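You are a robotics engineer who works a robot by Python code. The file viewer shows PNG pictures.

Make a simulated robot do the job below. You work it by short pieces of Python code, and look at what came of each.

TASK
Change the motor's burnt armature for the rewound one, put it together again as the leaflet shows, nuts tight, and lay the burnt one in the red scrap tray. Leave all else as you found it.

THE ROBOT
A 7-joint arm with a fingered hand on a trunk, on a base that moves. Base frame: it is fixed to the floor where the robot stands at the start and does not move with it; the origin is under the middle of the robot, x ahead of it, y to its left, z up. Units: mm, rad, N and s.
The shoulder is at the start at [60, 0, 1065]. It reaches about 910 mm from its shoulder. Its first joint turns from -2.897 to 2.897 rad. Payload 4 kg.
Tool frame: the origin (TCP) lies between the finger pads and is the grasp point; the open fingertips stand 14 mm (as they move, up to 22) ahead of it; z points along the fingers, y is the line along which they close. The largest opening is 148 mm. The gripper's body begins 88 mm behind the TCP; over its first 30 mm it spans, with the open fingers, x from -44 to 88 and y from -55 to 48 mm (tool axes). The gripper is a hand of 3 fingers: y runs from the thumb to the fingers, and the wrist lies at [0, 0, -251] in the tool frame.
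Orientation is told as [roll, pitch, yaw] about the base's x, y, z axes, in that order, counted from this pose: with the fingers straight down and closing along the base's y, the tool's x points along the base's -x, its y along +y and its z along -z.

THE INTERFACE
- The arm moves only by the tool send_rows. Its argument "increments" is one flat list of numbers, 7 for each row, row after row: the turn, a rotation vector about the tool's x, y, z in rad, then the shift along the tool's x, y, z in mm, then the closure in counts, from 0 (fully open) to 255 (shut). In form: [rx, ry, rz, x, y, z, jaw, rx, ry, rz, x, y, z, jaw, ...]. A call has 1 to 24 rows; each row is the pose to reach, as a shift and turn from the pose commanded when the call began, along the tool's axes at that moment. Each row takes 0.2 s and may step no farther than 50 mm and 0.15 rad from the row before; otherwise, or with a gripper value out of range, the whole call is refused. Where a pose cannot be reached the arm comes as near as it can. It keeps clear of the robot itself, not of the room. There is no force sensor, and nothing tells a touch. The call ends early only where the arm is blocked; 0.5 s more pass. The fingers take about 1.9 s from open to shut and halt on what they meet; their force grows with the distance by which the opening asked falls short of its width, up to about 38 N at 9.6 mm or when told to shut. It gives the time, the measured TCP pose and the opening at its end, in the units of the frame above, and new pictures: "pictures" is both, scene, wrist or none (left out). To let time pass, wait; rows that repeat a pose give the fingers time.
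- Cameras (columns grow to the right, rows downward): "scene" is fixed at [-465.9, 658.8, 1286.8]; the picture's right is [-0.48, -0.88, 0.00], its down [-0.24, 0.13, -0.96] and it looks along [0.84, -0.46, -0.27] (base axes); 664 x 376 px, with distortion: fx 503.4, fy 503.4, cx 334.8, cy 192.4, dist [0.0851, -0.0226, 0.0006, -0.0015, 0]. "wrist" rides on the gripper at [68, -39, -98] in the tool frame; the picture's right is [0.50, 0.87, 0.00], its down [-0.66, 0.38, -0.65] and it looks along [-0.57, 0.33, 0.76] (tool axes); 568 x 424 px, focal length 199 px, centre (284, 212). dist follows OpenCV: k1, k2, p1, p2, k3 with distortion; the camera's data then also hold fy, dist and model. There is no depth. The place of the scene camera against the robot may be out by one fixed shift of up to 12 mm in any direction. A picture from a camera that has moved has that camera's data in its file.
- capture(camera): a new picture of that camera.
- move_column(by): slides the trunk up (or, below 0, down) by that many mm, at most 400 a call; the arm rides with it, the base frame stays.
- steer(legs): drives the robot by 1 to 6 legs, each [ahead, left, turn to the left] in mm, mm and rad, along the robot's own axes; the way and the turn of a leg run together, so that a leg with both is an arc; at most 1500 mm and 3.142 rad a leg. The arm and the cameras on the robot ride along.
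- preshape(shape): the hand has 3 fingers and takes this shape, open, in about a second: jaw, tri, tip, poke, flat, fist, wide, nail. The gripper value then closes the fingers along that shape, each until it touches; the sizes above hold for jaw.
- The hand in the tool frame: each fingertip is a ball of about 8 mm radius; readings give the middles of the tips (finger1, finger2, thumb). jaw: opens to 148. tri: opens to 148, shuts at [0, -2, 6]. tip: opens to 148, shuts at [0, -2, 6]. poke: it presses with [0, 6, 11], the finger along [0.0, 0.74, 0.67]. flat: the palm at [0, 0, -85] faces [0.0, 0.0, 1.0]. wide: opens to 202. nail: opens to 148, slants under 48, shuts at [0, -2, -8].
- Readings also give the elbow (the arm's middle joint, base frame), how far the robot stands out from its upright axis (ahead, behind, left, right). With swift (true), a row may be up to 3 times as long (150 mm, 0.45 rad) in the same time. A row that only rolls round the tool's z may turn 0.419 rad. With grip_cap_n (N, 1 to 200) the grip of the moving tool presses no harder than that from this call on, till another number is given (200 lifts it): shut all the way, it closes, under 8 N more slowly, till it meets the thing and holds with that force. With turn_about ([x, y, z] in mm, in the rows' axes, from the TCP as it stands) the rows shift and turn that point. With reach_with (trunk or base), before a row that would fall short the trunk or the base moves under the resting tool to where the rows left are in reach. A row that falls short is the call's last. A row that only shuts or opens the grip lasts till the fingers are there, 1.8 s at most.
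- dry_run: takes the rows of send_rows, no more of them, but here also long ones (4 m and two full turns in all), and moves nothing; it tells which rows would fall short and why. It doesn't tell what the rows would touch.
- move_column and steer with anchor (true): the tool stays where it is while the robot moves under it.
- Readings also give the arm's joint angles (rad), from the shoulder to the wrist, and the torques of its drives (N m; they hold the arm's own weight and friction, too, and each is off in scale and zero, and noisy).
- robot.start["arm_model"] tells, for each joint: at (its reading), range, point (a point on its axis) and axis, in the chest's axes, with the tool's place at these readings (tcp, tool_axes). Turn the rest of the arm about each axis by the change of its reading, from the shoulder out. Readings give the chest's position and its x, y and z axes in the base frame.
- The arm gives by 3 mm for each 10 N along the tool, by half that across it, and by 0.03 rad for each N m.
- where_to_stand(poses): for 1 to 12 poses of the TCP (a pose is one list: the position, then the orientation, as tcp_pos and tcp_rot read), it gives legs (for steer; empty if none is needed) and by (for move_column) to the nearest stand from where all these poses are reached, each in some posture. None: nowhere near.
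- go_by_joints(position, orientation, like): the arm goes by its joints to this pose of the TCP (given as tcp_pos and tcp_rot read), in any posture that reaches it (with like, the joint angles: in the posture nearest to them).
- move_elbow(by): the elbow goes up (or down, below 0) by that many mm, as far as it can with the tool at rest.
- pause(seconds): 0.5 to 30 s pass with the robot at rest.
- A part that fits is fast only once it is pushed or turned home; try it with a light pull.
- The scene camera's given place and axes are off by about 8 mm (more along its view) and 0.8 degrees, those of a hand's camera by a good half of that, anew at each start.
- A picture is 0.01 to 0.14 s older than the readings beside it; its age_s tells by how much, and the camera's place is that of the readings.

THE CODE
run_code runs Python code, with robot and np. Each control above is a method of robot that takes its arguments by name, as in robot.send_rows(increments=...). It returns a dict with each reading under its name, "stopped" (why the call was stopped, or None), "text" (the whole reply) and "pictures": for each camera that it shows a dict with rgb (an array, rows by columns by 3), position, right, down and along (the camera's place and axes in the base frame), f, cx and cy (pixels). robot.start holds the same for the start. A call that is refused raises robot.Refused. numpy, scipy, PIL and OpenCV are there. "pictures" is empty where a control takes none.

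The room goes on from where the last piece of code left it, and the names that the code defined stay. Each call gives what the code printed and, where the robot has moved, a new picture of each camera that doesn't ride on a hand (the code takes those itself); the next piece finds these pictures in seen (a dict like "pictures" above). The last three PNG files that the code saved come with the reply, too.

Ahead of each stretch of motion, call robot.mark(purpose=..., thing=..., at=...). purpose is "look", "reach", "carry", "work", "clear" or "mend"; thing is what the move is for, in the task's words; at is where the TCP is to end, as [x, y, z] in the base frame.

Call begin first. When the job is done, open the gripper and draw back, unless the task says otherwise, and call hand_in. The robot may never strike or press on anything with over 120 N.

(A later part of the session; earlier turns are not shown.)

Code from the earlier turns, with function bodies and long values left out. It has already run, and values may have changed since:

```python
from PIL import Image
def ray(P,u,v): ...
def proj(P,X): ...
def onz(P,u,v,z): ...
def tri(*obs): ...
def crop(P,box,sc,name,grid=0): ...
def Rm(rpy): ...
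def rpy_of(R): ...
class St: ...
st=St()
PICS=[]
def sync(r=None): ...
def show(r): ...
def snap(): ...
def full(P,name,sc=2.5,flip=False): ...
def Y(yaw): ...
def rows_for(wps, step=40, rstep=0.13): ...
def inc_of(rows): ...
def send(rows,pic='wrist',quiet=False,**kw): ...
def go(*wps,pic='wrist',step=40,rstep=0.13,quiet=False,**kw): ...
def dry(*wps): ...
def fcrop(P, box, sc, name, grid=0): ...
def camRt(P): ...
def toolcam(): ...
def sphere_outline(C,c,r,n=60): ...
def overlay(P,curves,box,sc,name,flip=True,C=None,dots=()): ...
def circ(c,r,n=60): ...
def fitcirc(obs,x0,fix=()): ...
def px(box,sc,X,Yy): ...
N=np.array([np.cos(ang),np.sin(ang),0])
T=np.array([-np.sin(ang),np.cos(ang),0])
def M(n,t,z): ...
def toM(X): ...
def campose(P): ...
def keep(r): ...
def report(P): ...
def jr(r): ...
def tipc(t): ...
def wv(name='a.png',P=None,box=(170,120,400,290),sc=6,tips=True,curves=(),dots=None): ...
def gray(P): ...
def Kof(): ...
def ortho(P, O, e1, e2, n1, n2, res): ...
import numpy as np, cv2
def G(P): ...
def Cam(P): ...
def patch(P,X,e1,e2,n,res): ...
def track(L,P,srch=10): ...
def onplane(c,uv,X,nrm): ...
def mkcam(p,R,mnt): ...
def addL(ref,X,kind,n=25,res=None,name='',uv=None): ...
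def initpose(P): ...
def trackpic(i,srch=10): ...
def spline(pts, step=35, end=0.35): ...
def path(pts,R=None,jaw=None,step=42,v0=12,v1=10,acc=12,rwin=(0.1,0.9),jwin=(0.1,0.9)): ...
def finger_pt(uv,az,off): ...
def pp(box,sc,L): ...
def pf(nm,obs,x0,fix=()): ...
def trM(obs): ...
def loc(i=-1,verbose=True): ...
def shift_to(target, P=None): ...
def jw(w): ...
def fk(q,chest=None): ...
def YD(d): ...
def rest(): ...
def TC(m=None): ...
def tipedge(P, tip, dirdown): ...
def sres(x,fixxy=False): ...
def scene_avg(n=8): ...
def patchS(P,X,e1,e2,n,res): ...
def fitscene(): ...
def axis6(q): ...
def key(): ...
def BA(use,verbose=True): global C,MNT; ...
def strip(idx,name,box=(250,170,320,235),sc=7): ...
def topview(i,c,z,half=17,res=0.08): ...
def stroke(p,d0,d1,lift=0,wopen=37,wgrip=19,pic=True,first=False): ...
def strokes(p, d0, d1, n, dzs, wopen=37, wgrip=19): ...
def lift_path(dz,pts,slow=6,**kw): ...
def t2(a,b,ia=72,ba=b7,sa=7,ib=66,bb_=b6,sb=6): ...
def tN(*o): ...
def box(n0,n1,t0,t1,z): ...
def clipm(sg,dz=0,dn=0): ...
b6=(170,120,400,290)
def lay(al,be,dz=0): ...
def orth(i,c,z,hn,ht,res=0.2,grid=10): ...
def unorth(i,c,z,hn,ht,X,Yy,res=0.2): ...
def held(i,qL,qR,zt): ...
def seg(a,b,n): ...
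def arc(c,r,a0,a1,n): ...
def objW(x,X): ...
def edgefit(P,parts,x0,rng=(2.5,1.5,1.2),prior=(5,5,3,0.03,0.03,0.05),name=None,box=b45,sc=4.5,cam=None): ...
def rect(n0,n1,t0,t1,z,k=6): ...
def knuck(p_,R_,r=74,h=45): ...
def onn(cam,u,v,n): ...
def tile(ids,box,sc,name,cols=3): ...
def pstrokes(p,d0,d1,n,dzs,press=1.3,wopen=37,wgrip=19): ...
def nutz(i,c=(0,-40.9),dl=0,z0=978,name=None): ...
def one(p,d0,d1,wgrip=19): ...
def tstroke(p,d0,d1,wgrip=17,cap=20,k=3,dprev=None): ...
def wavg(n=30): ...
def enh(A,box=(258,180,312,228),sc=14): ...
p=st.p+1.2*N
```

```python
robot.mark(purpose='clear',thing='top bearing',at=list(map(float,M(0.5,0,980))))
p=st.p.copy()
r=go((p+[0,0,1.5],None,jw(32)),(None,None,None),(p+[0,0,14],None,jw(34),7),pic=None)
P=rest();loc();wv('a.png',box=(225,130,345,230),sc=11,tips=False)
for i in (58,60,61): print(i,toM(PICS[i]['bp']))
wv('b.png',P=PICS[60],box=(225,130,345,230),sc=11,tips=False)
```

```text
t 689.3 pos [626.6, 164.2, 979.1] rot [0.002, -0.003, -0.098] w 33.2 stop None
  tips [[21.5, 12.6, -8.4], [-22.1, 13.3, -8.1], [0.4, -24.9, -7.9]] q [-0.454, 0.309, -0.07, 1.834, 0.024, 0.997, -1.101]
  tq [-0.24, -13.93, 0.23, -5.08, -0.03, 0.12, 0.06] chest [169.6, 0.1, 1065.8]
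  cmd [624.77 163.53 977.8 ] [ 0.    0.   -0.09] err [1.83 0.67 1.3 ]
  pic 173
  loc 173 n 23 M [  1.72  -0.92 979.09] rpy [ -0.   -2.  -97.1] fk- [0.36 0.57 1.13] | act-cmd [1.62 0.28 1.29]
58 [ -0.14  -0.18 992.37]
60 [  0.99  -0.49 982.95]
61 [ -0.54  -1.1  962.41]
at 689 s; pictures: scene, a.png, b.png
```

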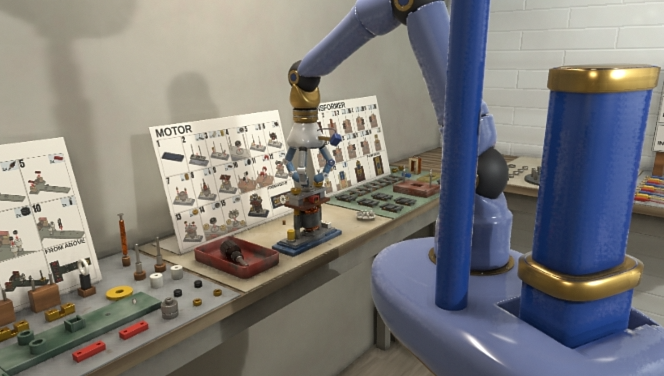

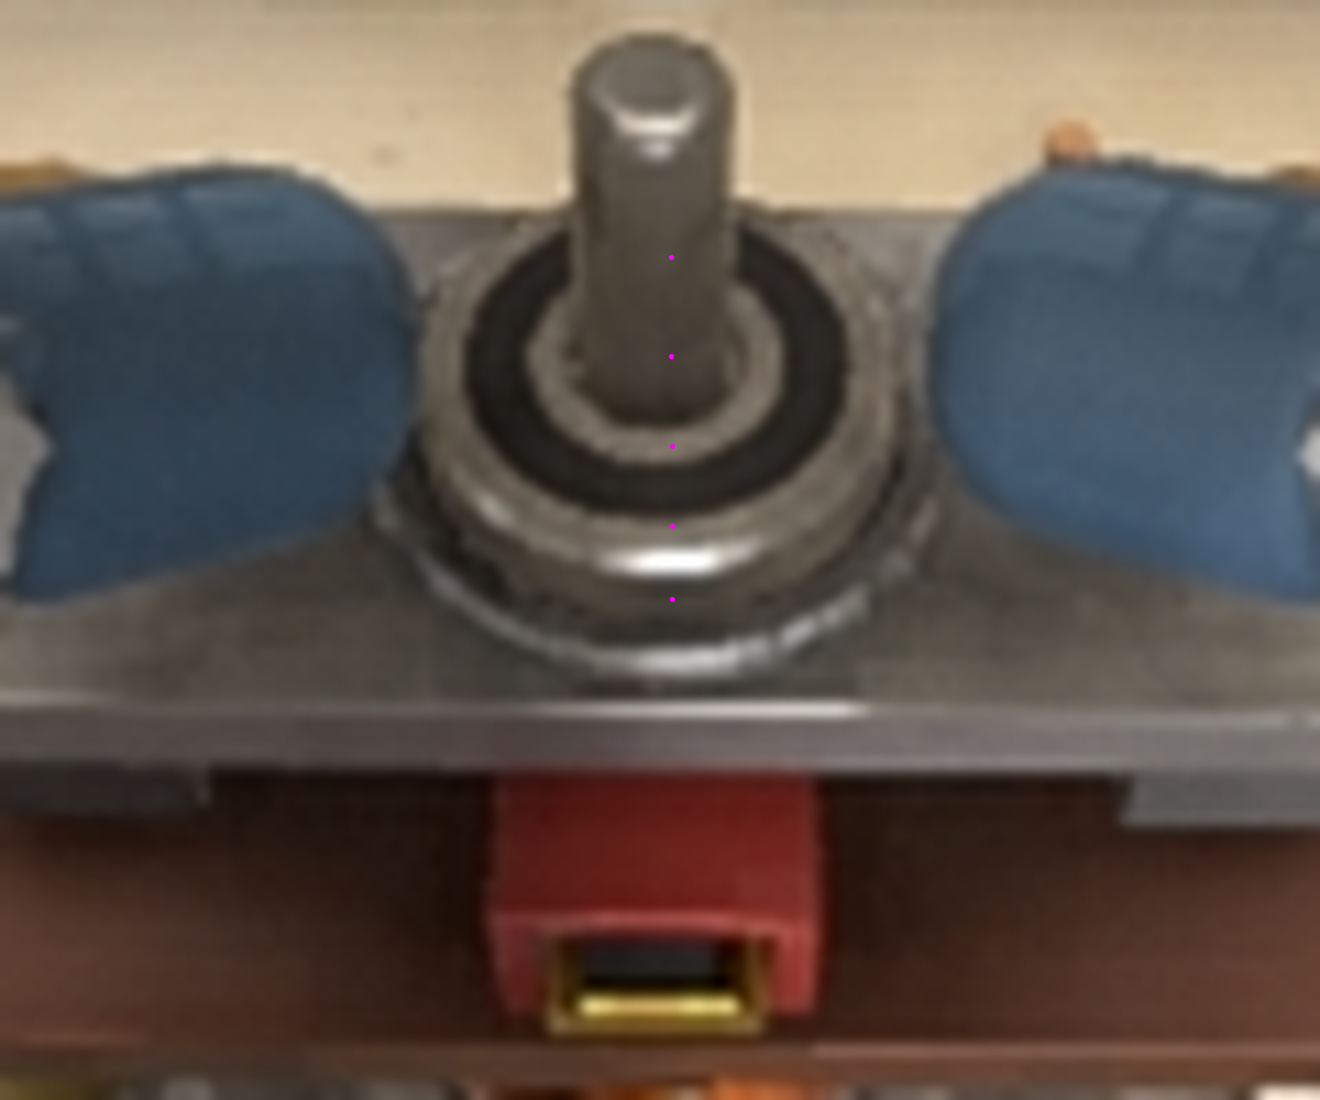

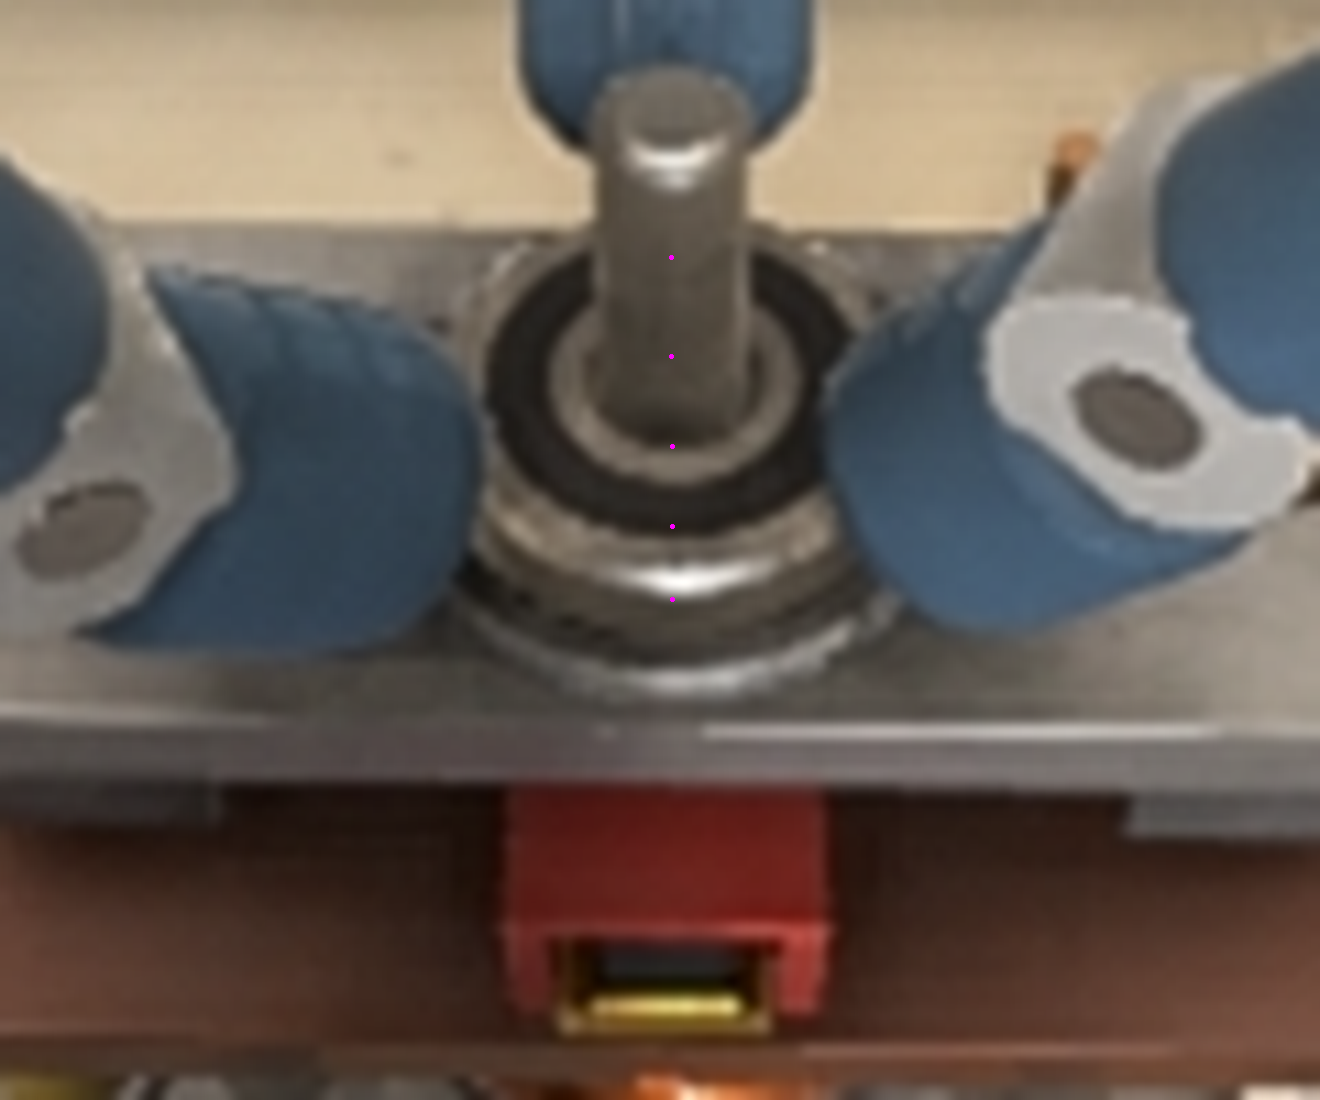

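```python
BG2=[arc((0,0,0),7.9,50,310,24),arc((0,0,0),12.2,40,320,30)]
for i in (173,58,60,62): edgefit(PICS[i],BG2,[-0.8,0,972.5,0,0,0],rng=(2,1,1),prior=(5,5,3,0.02,0.02,1e-4))
FC=(-12,-238)
ims=[]
for i in (163,164,166,117,118,144):
    d=dict(PICS[i]['cam']);d['rgb']=PICS[i]['rgb']
    im=np.array(ortho(d,M(FC[0]+38,FC[1]+38,829),-T,-N,456,456,76/456)).astype(np.uint8).copy()
    im[228,::3]=(0,255,255);im[::3,228]=(0,255,255);ims.append(im);print(i,toM(PICS[i]['cam']['position']))
Image.fromarray(np.vstack([np.hstack(ims[:3]),np.hstack(ims[3:])])).save('a.png')
for i in range(0,18): print(i,toM(PICS[i]['bp']).round(1) if 'bp' in PICS[i] else toM(PICS[i]['tp']).round(1),PICS[i]['tips'].round(0).tolist())
```

```text
pose [  0.84   0.03 970.21] rot deg [-0.03  0.44  0.  ] n 54 rms 0.18 sd [0.39 0.05 0.52] [0.6  0.77 0.01]
  pose [  1.29  -0.47 970.72] rot deg [ 0.05  0.71 -0.  ] n 54 rms 0.15 sd [0.41 0.05 0.6 ] [0.67 0.86 0.01]
  pose [  0.8   -0.67 970.99] rot deg [-0.    0.46  0.  ] n 50 rms 0.23 sd [0.48 0.06 0.66] [0.64 0.85 0.01]
  pose [ -0.16  -0.66 971.07] rot deg [0.17 0.3  0.  ] n 49 rms 0.24 sd [0.48 0.05 0.55] [0.55 0.76 0.01]
163 [ -13.96 -190.72  952.57]
164 [ -13.57 -194.95  931.75]
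166 [ -12.31 -194.21  942.43]
117 [ -21.19 -253.29  958.8 ]
118 [  21.25 -325.94  945.12]
144 [  33.   -257.09  959.73]
0 [-375.3 -186.6 1112.4] [[71.0, 41.0, 7.0], [-71.0, 41.0, 6.0], [-0.0, -82.0, 6.0]]
1 [-221.7 -257.3 1112.7] [[71.0, 41.0, 7.0], [-71.0, 41.0, 6.0], [-0.0, -82.0, 6.0]]
2 [  28.   -97.6 1061.3] [[71.0, 41.0, 7.0], [-71.0, 41.0, 6.0], [-0.0, -82.0, 6.0]]
3 [ -10.6   -8.7 1034.9] [[40.0, 24.0, 6.0], [-40.0, 23.0, 6.0], [-0.0, -56.0, 6.0]]
4 [ -10.1   -8.5 1034.3] [[51.0, 29.0, 7.0], [-51.0, 29.0, 6.0], [0.0, -59.0, 6.0]]
5 [  8.4   0.7 997.5] [[40.0, 23.0, 6.0], [-39.0, 23.0, 6.0], [0.0, -46.0, 6.0]]
6 [  8.1   0.3 980. ] [[9.0, 5.0, -1.0], [1.0, -2.0, -2.0], [0.0, -14.0, 1.0]]
7 [  7.5   0.  980.7] [[9.0, 5.0, -1.0], [1.0, -2.0, -2.0], [0.0, -14.0, 1.0]]
8 [   5.9    0.1 1016. ] [[14.0, 7.0, 5.0], [-8.0, 5.0, 4.0], [-0.0, -16.0, 6.0]]
9 [  -7.1 -234.5  841.1] [[15.0, 8.0, 5.0], [-14.0, 8.0, 6.0], [-0.0, -16.0, 6.0]]
10 [  -7.6 -234.9  839. ] [[39.0, 23.0, 4.0], [-40.0, 23.0, 4.0], [0.0, -46.0, 5.0]]
11 [  5.4  -0.6 999. ] [[23.0, 12.0, 4.0], [-22.0, 13.0, 6.0], [-0.0, -27.0, 6.0]]
12 [  4.8  -0.9 979. ] [[16.0, 9.0, 4.0], [-13.0, 8.0, 4.0], [0.0, -19.0, 5.0]]
13 [  6.1   0.7 990.7] [[23.0, 13.0, -8.0], [-23.0, 13.0, -8.0], [1.0, -27.0, -8.0]]
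14 [  4.8  -2.3 966.1] [[23.0, 13.0, -8.0], [-23.0, 13.0, -8.0], [0.0, -26.0, -11.0]]
15 [  6.5  -2.3 993.3] [[23.0, 13.0, -8.0], [-23.0, 13.0, -8.0], [-1.0, -28.0, -7.0]]
16 [  6.9 -41.9 984.9] [[26.0, 15.0, 6.0], [-27.0, 16.0, 7.0], [0.0, -41.0, 6.0]]
17 [  5.8 -41.5 972.5] [[16.0, 10.0, 3.0], [-15.0, 8.0, 5.0], [0.0, -19.0, 5.0]]
at 689 s; pictures: a.png
```

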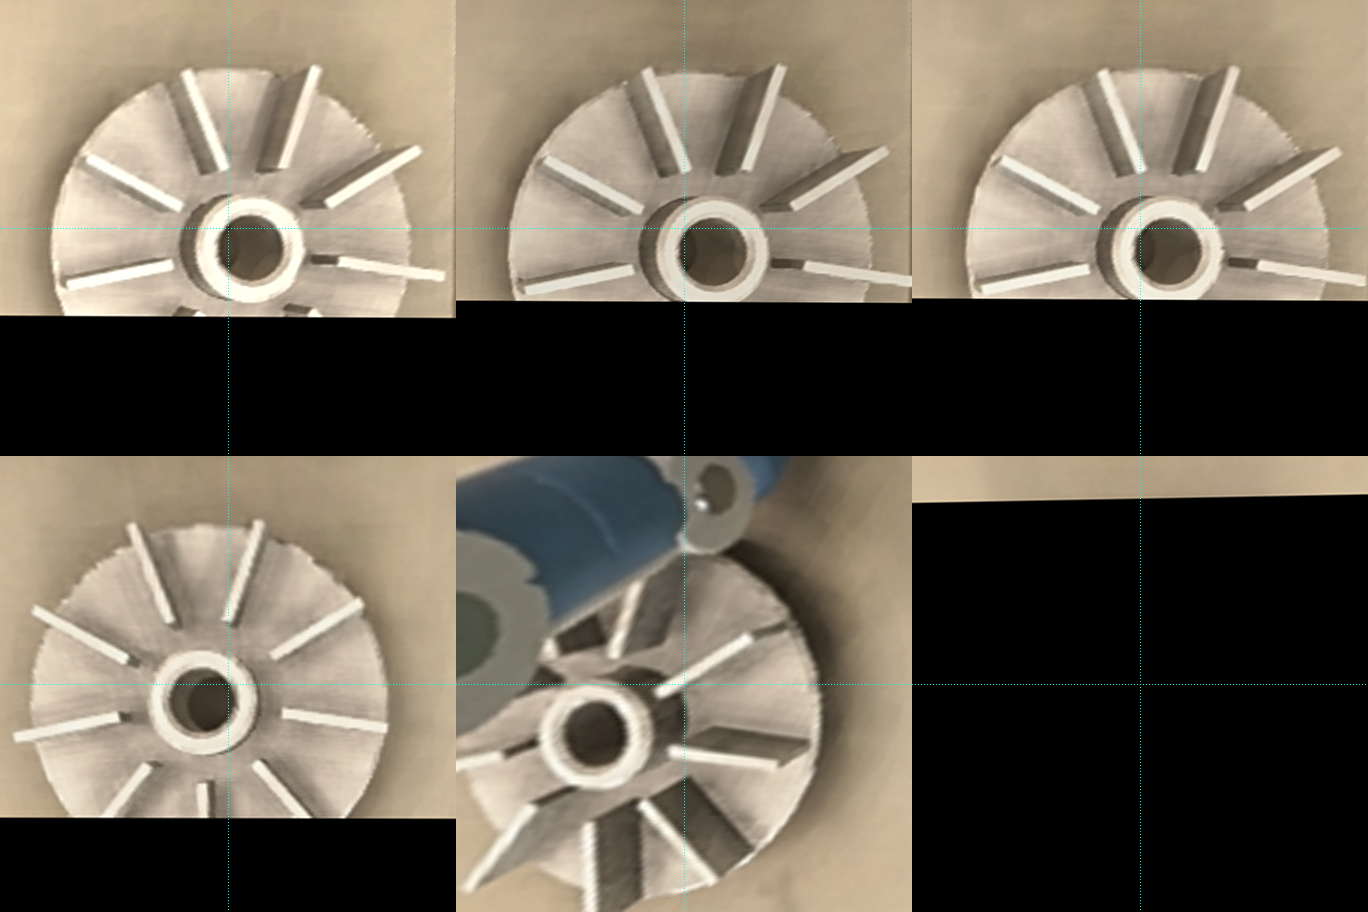

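```python
tg=M(-15.2,-235.8,841.3)
robot.mark(purpose='reach',thing='fan',at=list(map(float,tg)))
r=go((st.p+[0,0,40],None,jw(44),20),pic=None,quiet=True)
r=robot.preshape(shape='tip');keep(r);st.jaw=0
off=M(0,0,0)-M(1.6,1.2,0.5)
rows=path([M(-3,-75,1018),M(-12,-185,975),M(-15.2,-232,905)+off,M(-15.2,-235.8,866)+off],R=YD(21),jaw=jw(72),step=45,v0=14,v1=8,acc=9,jwin=(0.0,0.7),rwin=(0,0.85))
print(len(rows))
r=send(rows,pic=None)
P=rest();loc();wv('a.png')
```

```text
10
t 693.5 pos [709.3, -58.3, 866.7] rot [0.001, 0.002, 0.269] w 71.6 stop None
  tips [[37.6, 21.8, 6.0], [-38.1, 22.1, 6.0], [0.2, -43.9, 6.9]] q [0.007, 0.625, -0.148, 1.726, 0.12, 0.801, -2.053]
  tq [-0.34, -17.77, -0.35, -4.28, -0.05, -0.07, 0.05] chest [169.7, 0.0, 1063.4]
  cmd [707.95 -57.75 865.5 ] [0.   0.   0.27] err [ 1.35 -0.55  1.2 ]
  pic 174
  loc 174 n 4 M [ -16.66 -237.11  865.2 ] rpy [ -0.1   1.8 269.7] fk- [ 0.36  0.98 -0.39] | act-cmd [ 0.14 -0.11 -0.3 ]
at 693 s; pictures: scene, a.png
```

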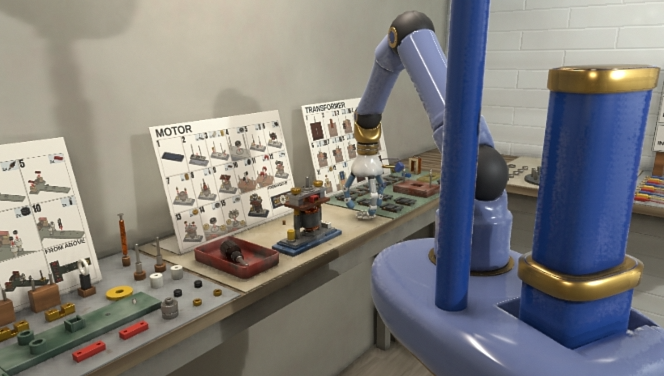

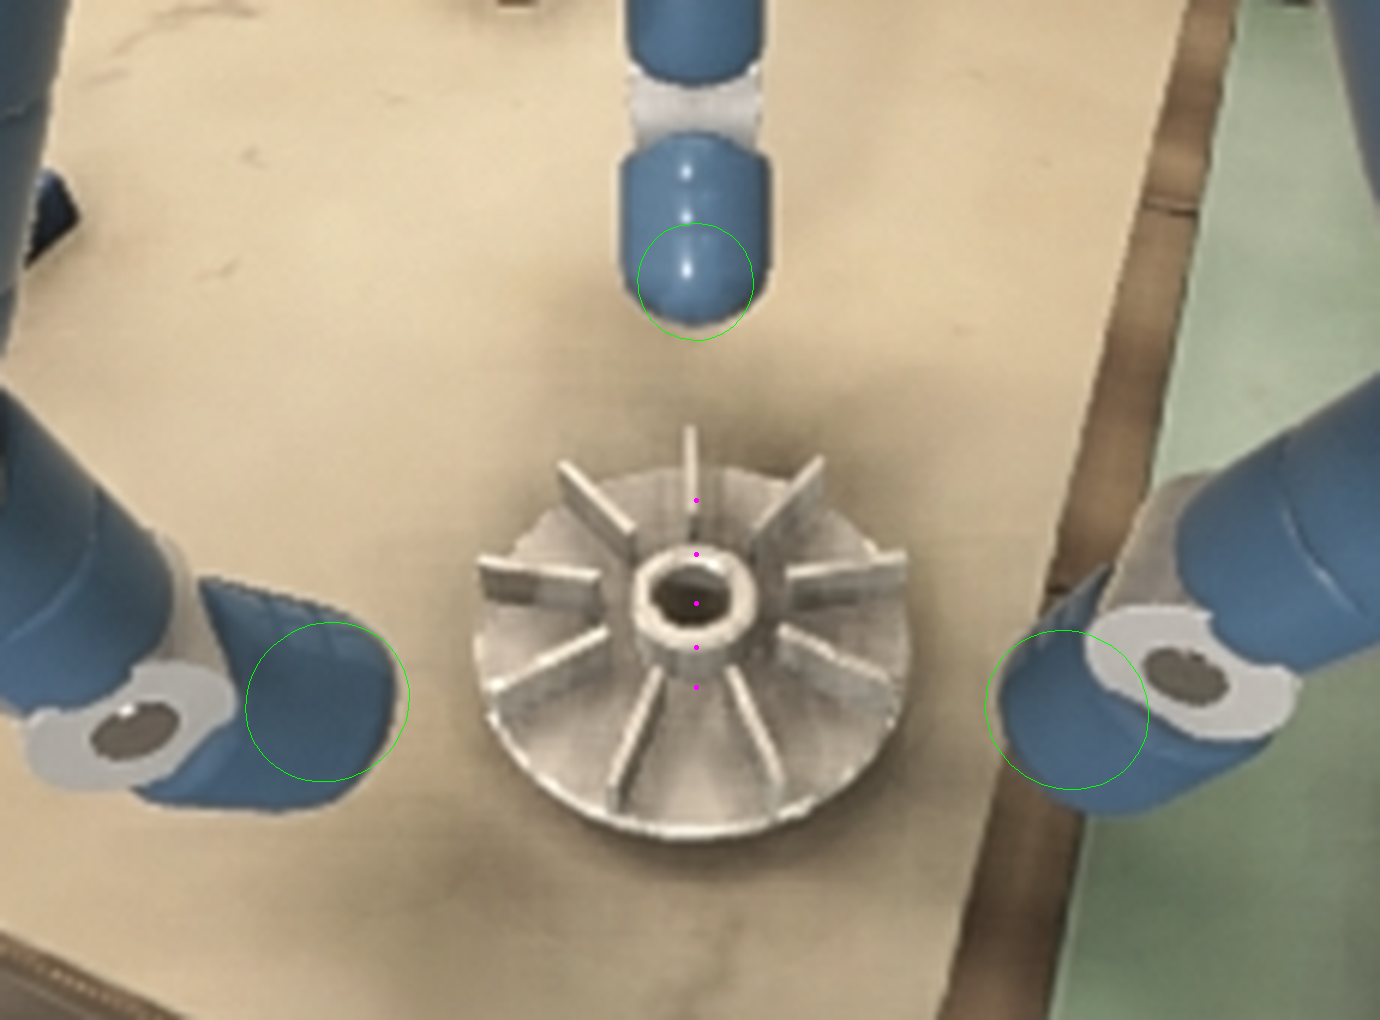

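```python
def uo(i,X,Yy):
    W=M(FC[0]+38-Yy/6,FC[1]+38-X/6,829);return (PICS[i]['cam'],*proj(PICS[i]['cam'],W))
c174=PICS[174]['cam']
X,e=tri(uo(163,250,249),uo(117,203,247),uo(118,140,277),uo(164,257,251),(c174,*px(b6,6,692,595)));print('hub top',toM(X),e)
X,e=tri(uo(163,188,70),uo(117,133,69),uo(164,190,68),(c174,*px(b6,6,690,427)));print('blade21 tip',toM(X),e)
X,e=tri(uo(163,443,276),uo(117,386,272),uo(118,322,308),(c174,*px(b6,6,893,683)));print('blade261 tip',toM(X),e)
def pts(i,L): return (PICS[i]['cam'],[uo(i,*q)[1:] for q in L])
obs=[pts(163,[(52,250),(75,160),(130,100),(230,68),(350,112),(410,240)]),pts(117,[(31,250),(75,124),(200,69),(320,110),(387,245)]),
     (c174,[px(b6,6,*q) for q in [(474,640),(520,762),(690,834),(860,762),(911,640),(650,470),(740,470),(530,530),(850,527)]])]
pf('disc',obs,[*M(-15,-236,836),28])
tile([3,5,8,9,10],(200,130,370,270),2.7,'a.png')
overlay(PICS[174],[circ(M(-15.2,-235.8,835.8),28.2),circ(M(-15.2,-235.8,843.2),8),circ(M(-15.2,-235.8,844.4),27.7)],(240,140,330,230),12,'b.png',C=c174)
```

```text
hub top [ -15.32 -235.91  843.6 ] [0.2, 0.5, 0.4, 0.2, 0.5]
blade21 tip [  10.29 -225.93  845.41] [0.3, 0.3, 0.2, 0.2]
blade261 tip [ -19.2  -263.01  844.81] [0.2, 0.4, 0.4, 0.5]
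disc [ -15.07 -235.71  836.48] r 27.92 e 0.23
at 693 s; pictures: a.png, b.png
```

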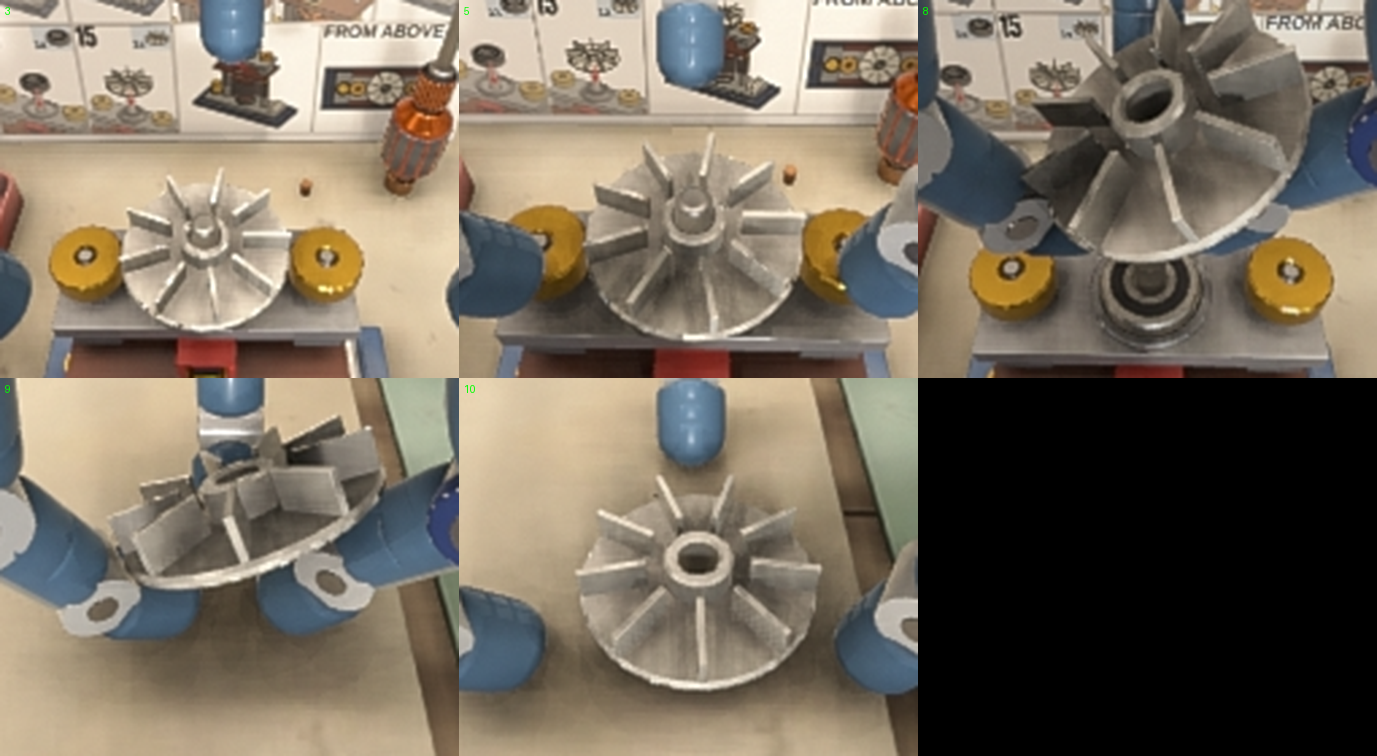

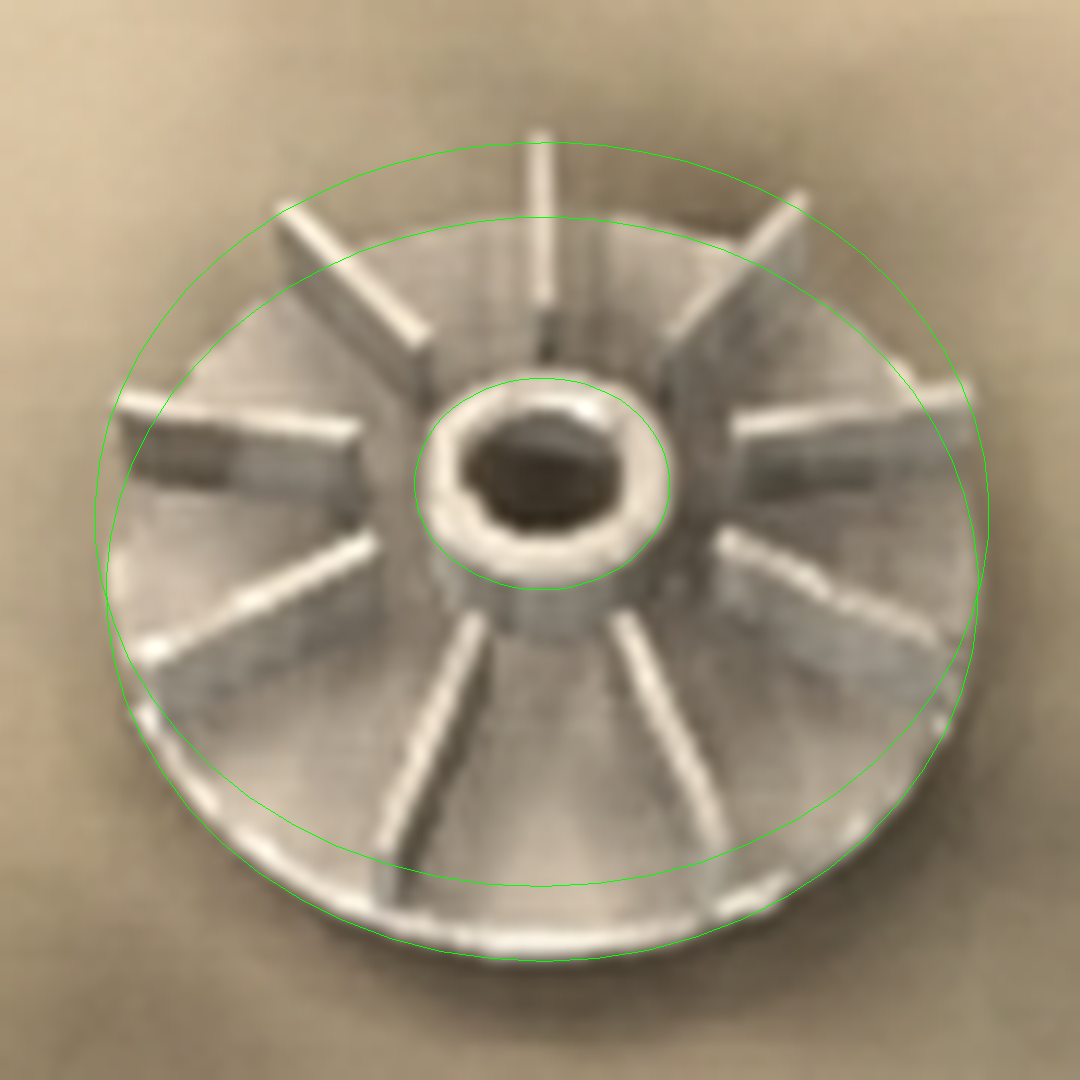

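```python
p=shift_to(M(-15.1,-235.8,841.6))-[0,0,0.6]-0.5*N-0.3*T
r=go((p+[0,0,8],None,jw(68),16),(p,None,jw(64),8),pic=None)
P=rest();loc()
FNM=[arc((0,0,0),27.9,-40+21,40+21,14),arc((0,0,-1.8),27.9,125+21,235+21,26),arc((0,0,6.6),8,-60+21,60+21,12),arc((0,0,6.6),5.1,100+21,260+21,12)]
for k in range(9):
    a=np.radians(21+40*k);u_=np.array([np.cos(a),np.sin(a),0]);v_=np.array([-np.sin(a),np.cos(a),0])
f174=edgefit(PICS[174],FNM,[-15.1,-235.75,837,0,0,0],rng=(1.5,1,1),prior=(5,5,3,0.01,0.01,1e-4))
f=edgefit(P,FNM,[-15.1,-235.75,837,0,0,0],rng=(2,1,1),prior=(5,5,3,0.01,0.01,1e-4),name='a.png',box=(200,130,370,260),sc=8)
print('hand-fan',toM(P['bp'])-f[:3])
```

```text
t 694.5 pos [710.3, -55.2, 841.3] rot [-0.001, 0.0, 0.269] w 62.2 stop None
  tips [[32.6, 19.2, 4.6], [-33.2, 19.0, 6.1], [-0.3, -38.7, 6.2]] q [0.01, 0.67, -0.138, 1.73, 0.124, 0.749, -2.051]
  tq [0.48, -17.58, -0.36, -4.59, -0.07, 0.1, -0.04] chest [169.8, 0.1, 1063.3]
  cmd [708.49 -56.4  841.3 ] [0.   0.   0.27] err [ 1.81  1.2  -0.  ]
  pic 175
  loc 175 n 2 M [ -14.23 -235.4   842.26] rpy [ -0.8  -0.5 270.2] fk- [ 0.45  0.14 -0.45] | act-cmd [1.51 0.59 0.96]
  pose [ -15.66 -236.29  838.32] rot deg [-0.46  1.65  0.  ] n 63 rms 0.25 sd [0.2  0.11 0.35] [0.53 0.41 0.01]
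  pose [ -15.58 -236.55  838.57] rot deg [-0.9   1.57  0.  ] n 61 rms 0.22 sd [0.18 0.1  0.27] [0.48 0.3  0.01]
hand-fan [1.35 1.15 3.7 ]
at 694 s; pictures: scene, a.png
```

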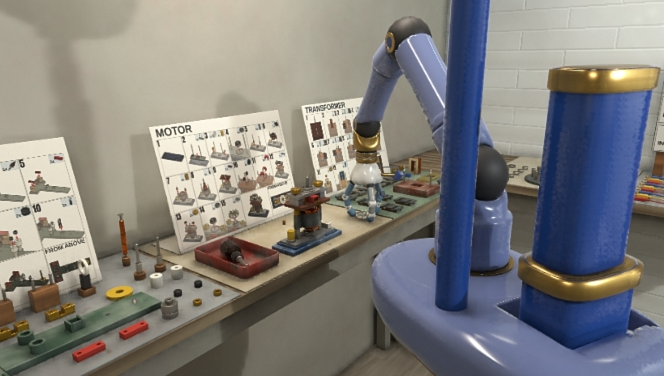

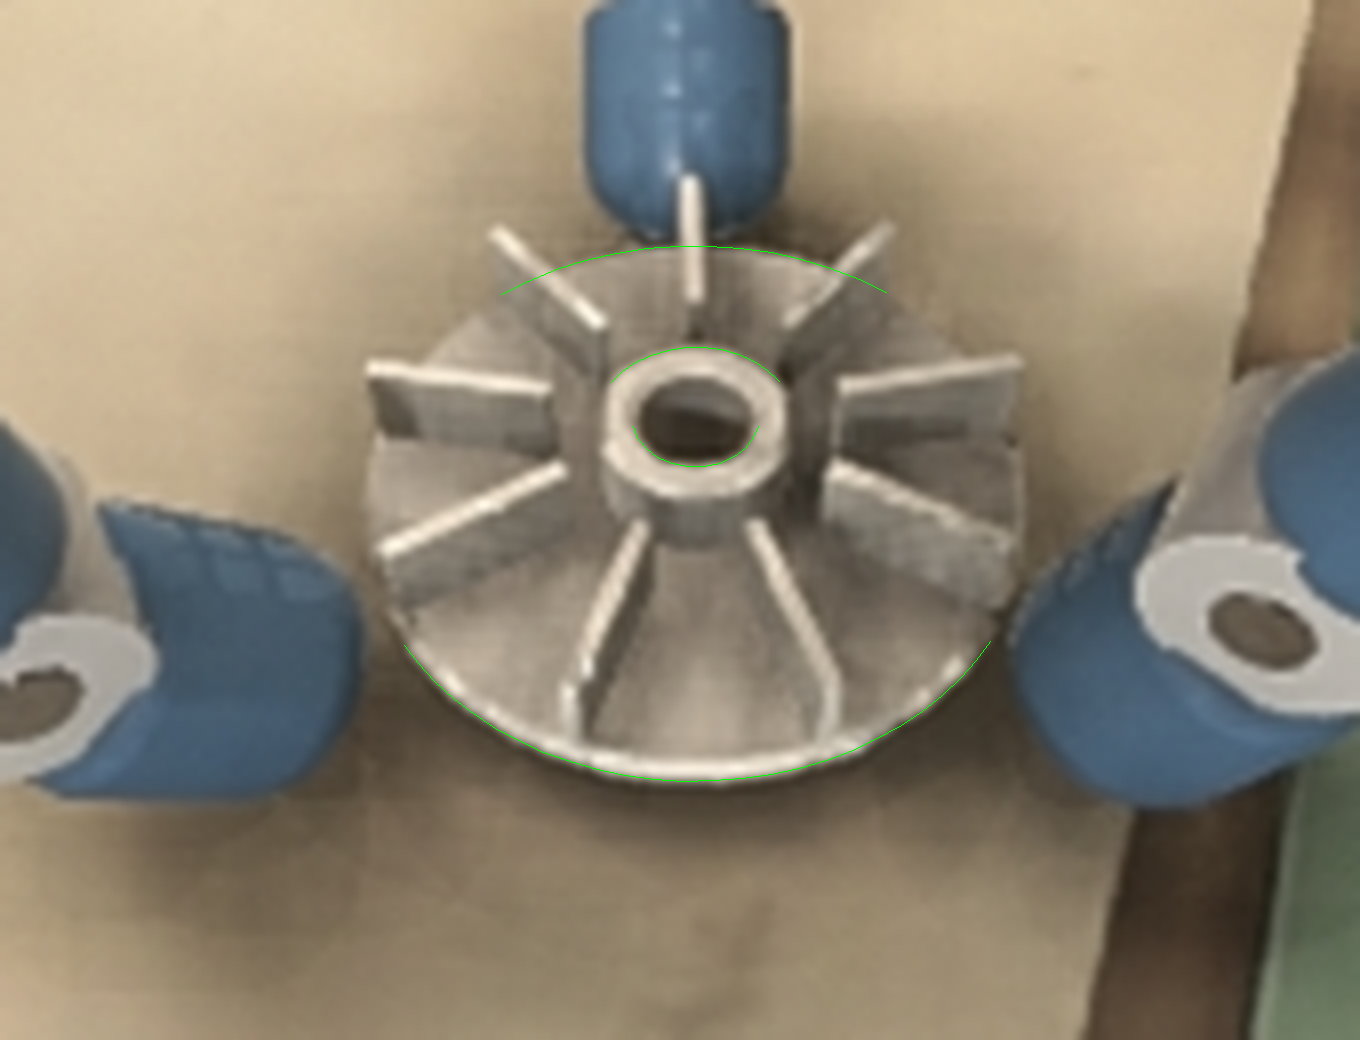

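```python
p=st.p-0.6*N-0.5*T-[0,0,0.5]
r=go((p,None,jw(58)),(None,None,jw(50)),(None,None,None),(None,None,None),(None,None,None),pic=None,grip_cap_n=5)
P=rest();loc()
f=edgefit(P,FNM,[-15.5,-236.3,838.4,0,0.02,0],rng=(2,1,1),prior=(5,5,3,0.05,0.05,1e-4),name='a.png',box=(200,130,370,260),sc=8)
print('hand-fan',toM(P['bp'])-f[:3])
```

```text
t 696.2 pos [708.3, -54.8, 842.0] rot [-0.001, 0.0, 0.269] w 52.0 stop None
  tips [[30.3, 17.2, 6.5], [-28.4, 16.2, 5.1], [0.7, -34.0, 6.1]] q [0.012, 0.672, -0.138, 1.731, 0.124, 0.749, -2.053]
  tq [0.08, -17.3, -0.39, -4.07, 0.02, 0.03, 0.03] chest [169.8, 0.0, 1063.3]
  cmd [708.16 -57.1  840.8 ] [0.   0.   0.27] err [0.14 2.3  1.2 ]
  pic 176
  loc 176 n 2 M [ -14.76 -235.73  841.74] rpy [ -0.5   1.7 269.2] fk- [-0.33  0.05 -1.13] | act-cmd [1.57 0.77 0.93]
  pose [ -17.16 -236.21  838.41] rot deg [ 0.33  0.7  -0.  ] n 57 rms 0.38 sd [0.21 0.11 0.31] [0.52 0.37 0.01]
hand-fan [2.4  0.48 3.33]
at 696 s; pictures: scene, a.png
```

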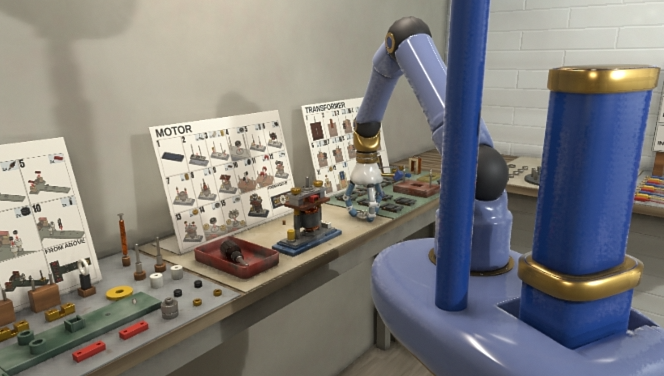

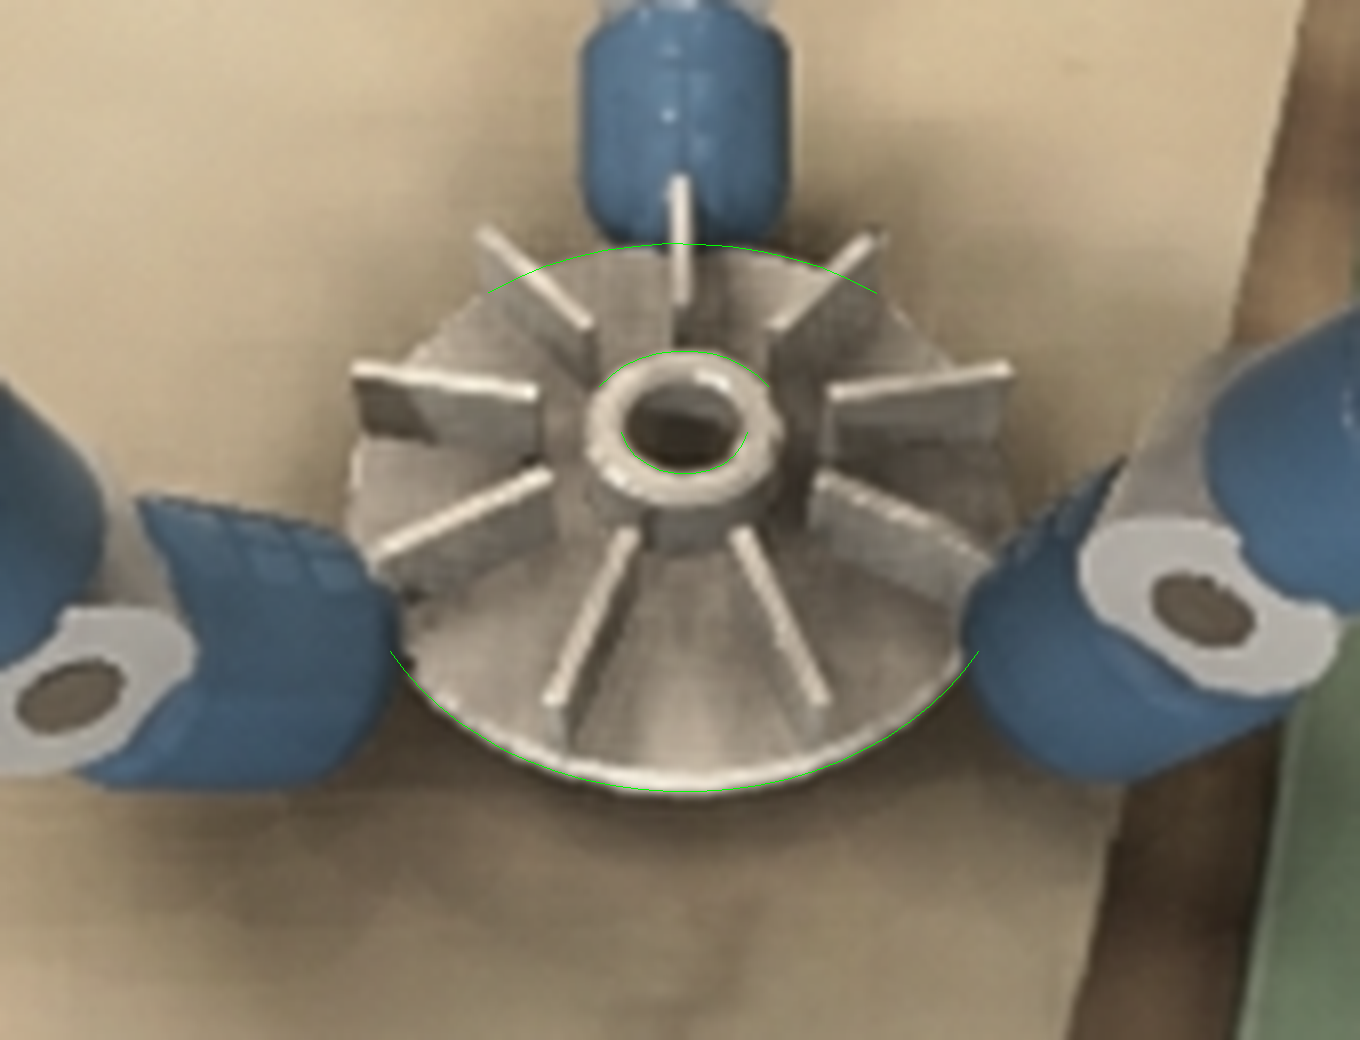

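```python
robot.mark(purpose='carry',thing='fan',at=list(map(float,M(0.7,0,986))))
p=st.p.copy()
r=go((p+[0,0,10],None,None,5),pic=None)
P=rest();loc();h=toM(P['bp'])
f=edgefit(P,FNM,[h[0]-2.2,h[1]-0.5,h[2]-3.3,0,0.015,0],rng=(2,1,1),prior=(5,5,3,0.05,0.05,1e-4),name='a.png',box=(200,130,370,260),sc=8)
print('hand-fan',h-f[:3])
```

```text
t 697.3 pos [710.2, -56.6, 851.7] rot [-0.002, 0.0, 0.277] w 51.9 stop None
  tips [[30.3, 17.2, 6.5], [-28.4, 16.2, 5.1], [0.7, -34.0, 6.1]] q [0.014, 0.654, -0.136, 1.726, 0.117, 0.77, -2.054]
  tq [0.4, -17.1, -0.27, -4.7, -0.08, 0.07, -0.01] chest [169.9, 0.1, 1063.3]
  cmd [708.16 -57.1  850.8 ] [0.   0.   0.27] err [2.04 0.5  0.9 ]
  pic 177
  loc 177 n 3 M [ -13.82 -236.96  851.47] rpy [ -1.3   0.7 274.7] fk- [-0.66  0.72 -1.04] | act-cmd [ 2.52 -0.47  0.67]
  pose [ -16.47 -237.52  848.34] rot deg [ 0.45  1.21 -0.  ] n 60 rms 0.24 sd [0.18 0.11 0.28] [0.49 0.34 0.01]
hand-fan [2.65 0.55 3.13]
at 697 s; pictures: scene, a.png
```

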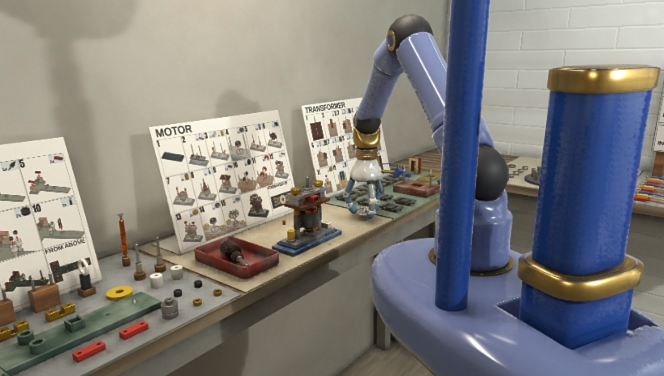

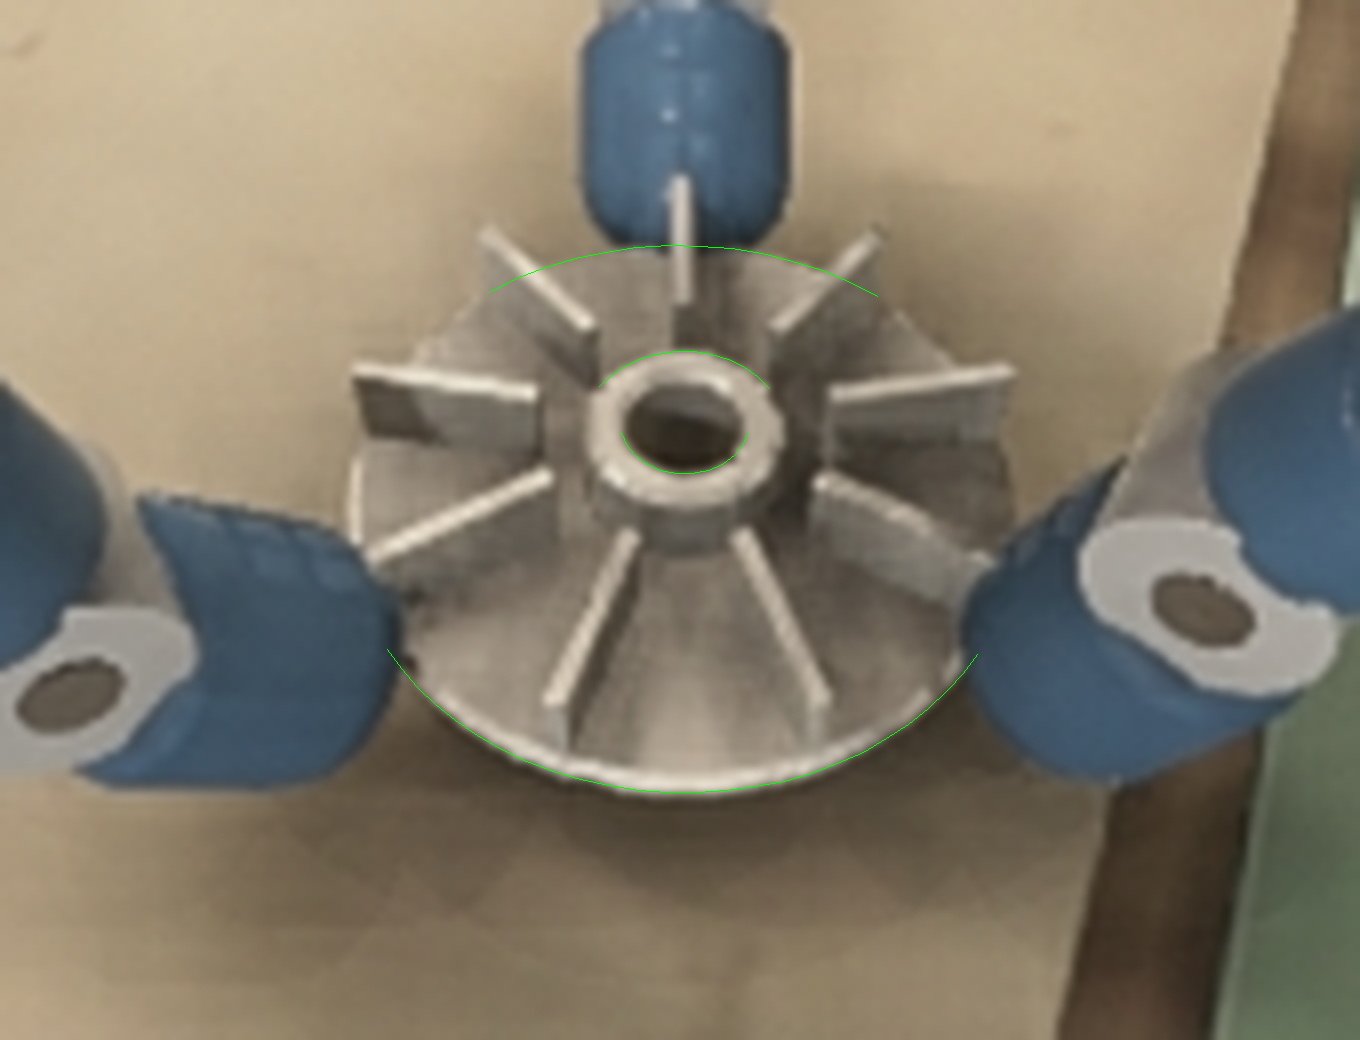

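```python
off=M(0,0,0)-M(1.7,1.0,0.6)
rows=path([M(-14,-230,905),M(-9,-175,990),M(-2,-85,1026),M(2.3,-10,1023)+off,M(2.7,-0.6,1014.5)+off],R=YD(0),step=35,v0=8,v1=5,acc=5)
print(len(rows))
r=send(rows,pic=None)
P=rest();loc();h=toM(P['bp'])
FN0=[arc((0,0,0),27.9,-40,40,14),arc((0,0,-1.8),27.9,125,235,26),arc((0,0,6.6),8,-60,60,12),arc((0,0,6.6),5.1,100,260,12)]
f=edgefit(P,FN0,[h[0]-2.6,h[1]+0.4,h[2]-3.2,0,0.02,0],rng=(2,1,1),prior=(5,5,3,0.05,0.05,1e-4),name='a.png',box=(200,130,370,260),sc=8)
print('hand-fan',h-f[:3])
```

```text
15
t 700.6 pos [627.6, 164.6, 1015.9] rot [0.003, -0.001, -0.094] w 51.9 stop None
  tips [[30.3, 17.2, 6.5], [-28.4, 16.2, 5.1], [0.1, -33.0, 6.1]] q [-0.489, 0.271, -0.117, 1.772, 0.038, 1.101, -1.119]
  tq [0.31, -13.59, -0.11, -5.1, 0.07, 0.0, -0.08] chest [169.9, 1.0, 1066.0]
  cmd [ 625.76  163.55 1013.9 ] [ 0.    0.   -0.09] err [1.84 1.05 2.  ]
  pic 178
  loc 178 n 26 M [   2.68   -1.85 1015.29] rpy [  2.6   0.8 -93. ] fk- [-0.43  0.42  0.35] | act-cmd [ 1.68 -0.25  1.39]
  pose [   0.02   -1.27 1012.2 ] rot deg [2.6  0.62 0.  ] n 59 rms 0.36 sd [0.25 0.09 0.33] [0.59 0.38 0.01]
hand-fan [ 2.66 -0.58  3.09]
at 701 s; pictures: scene, a.png
```

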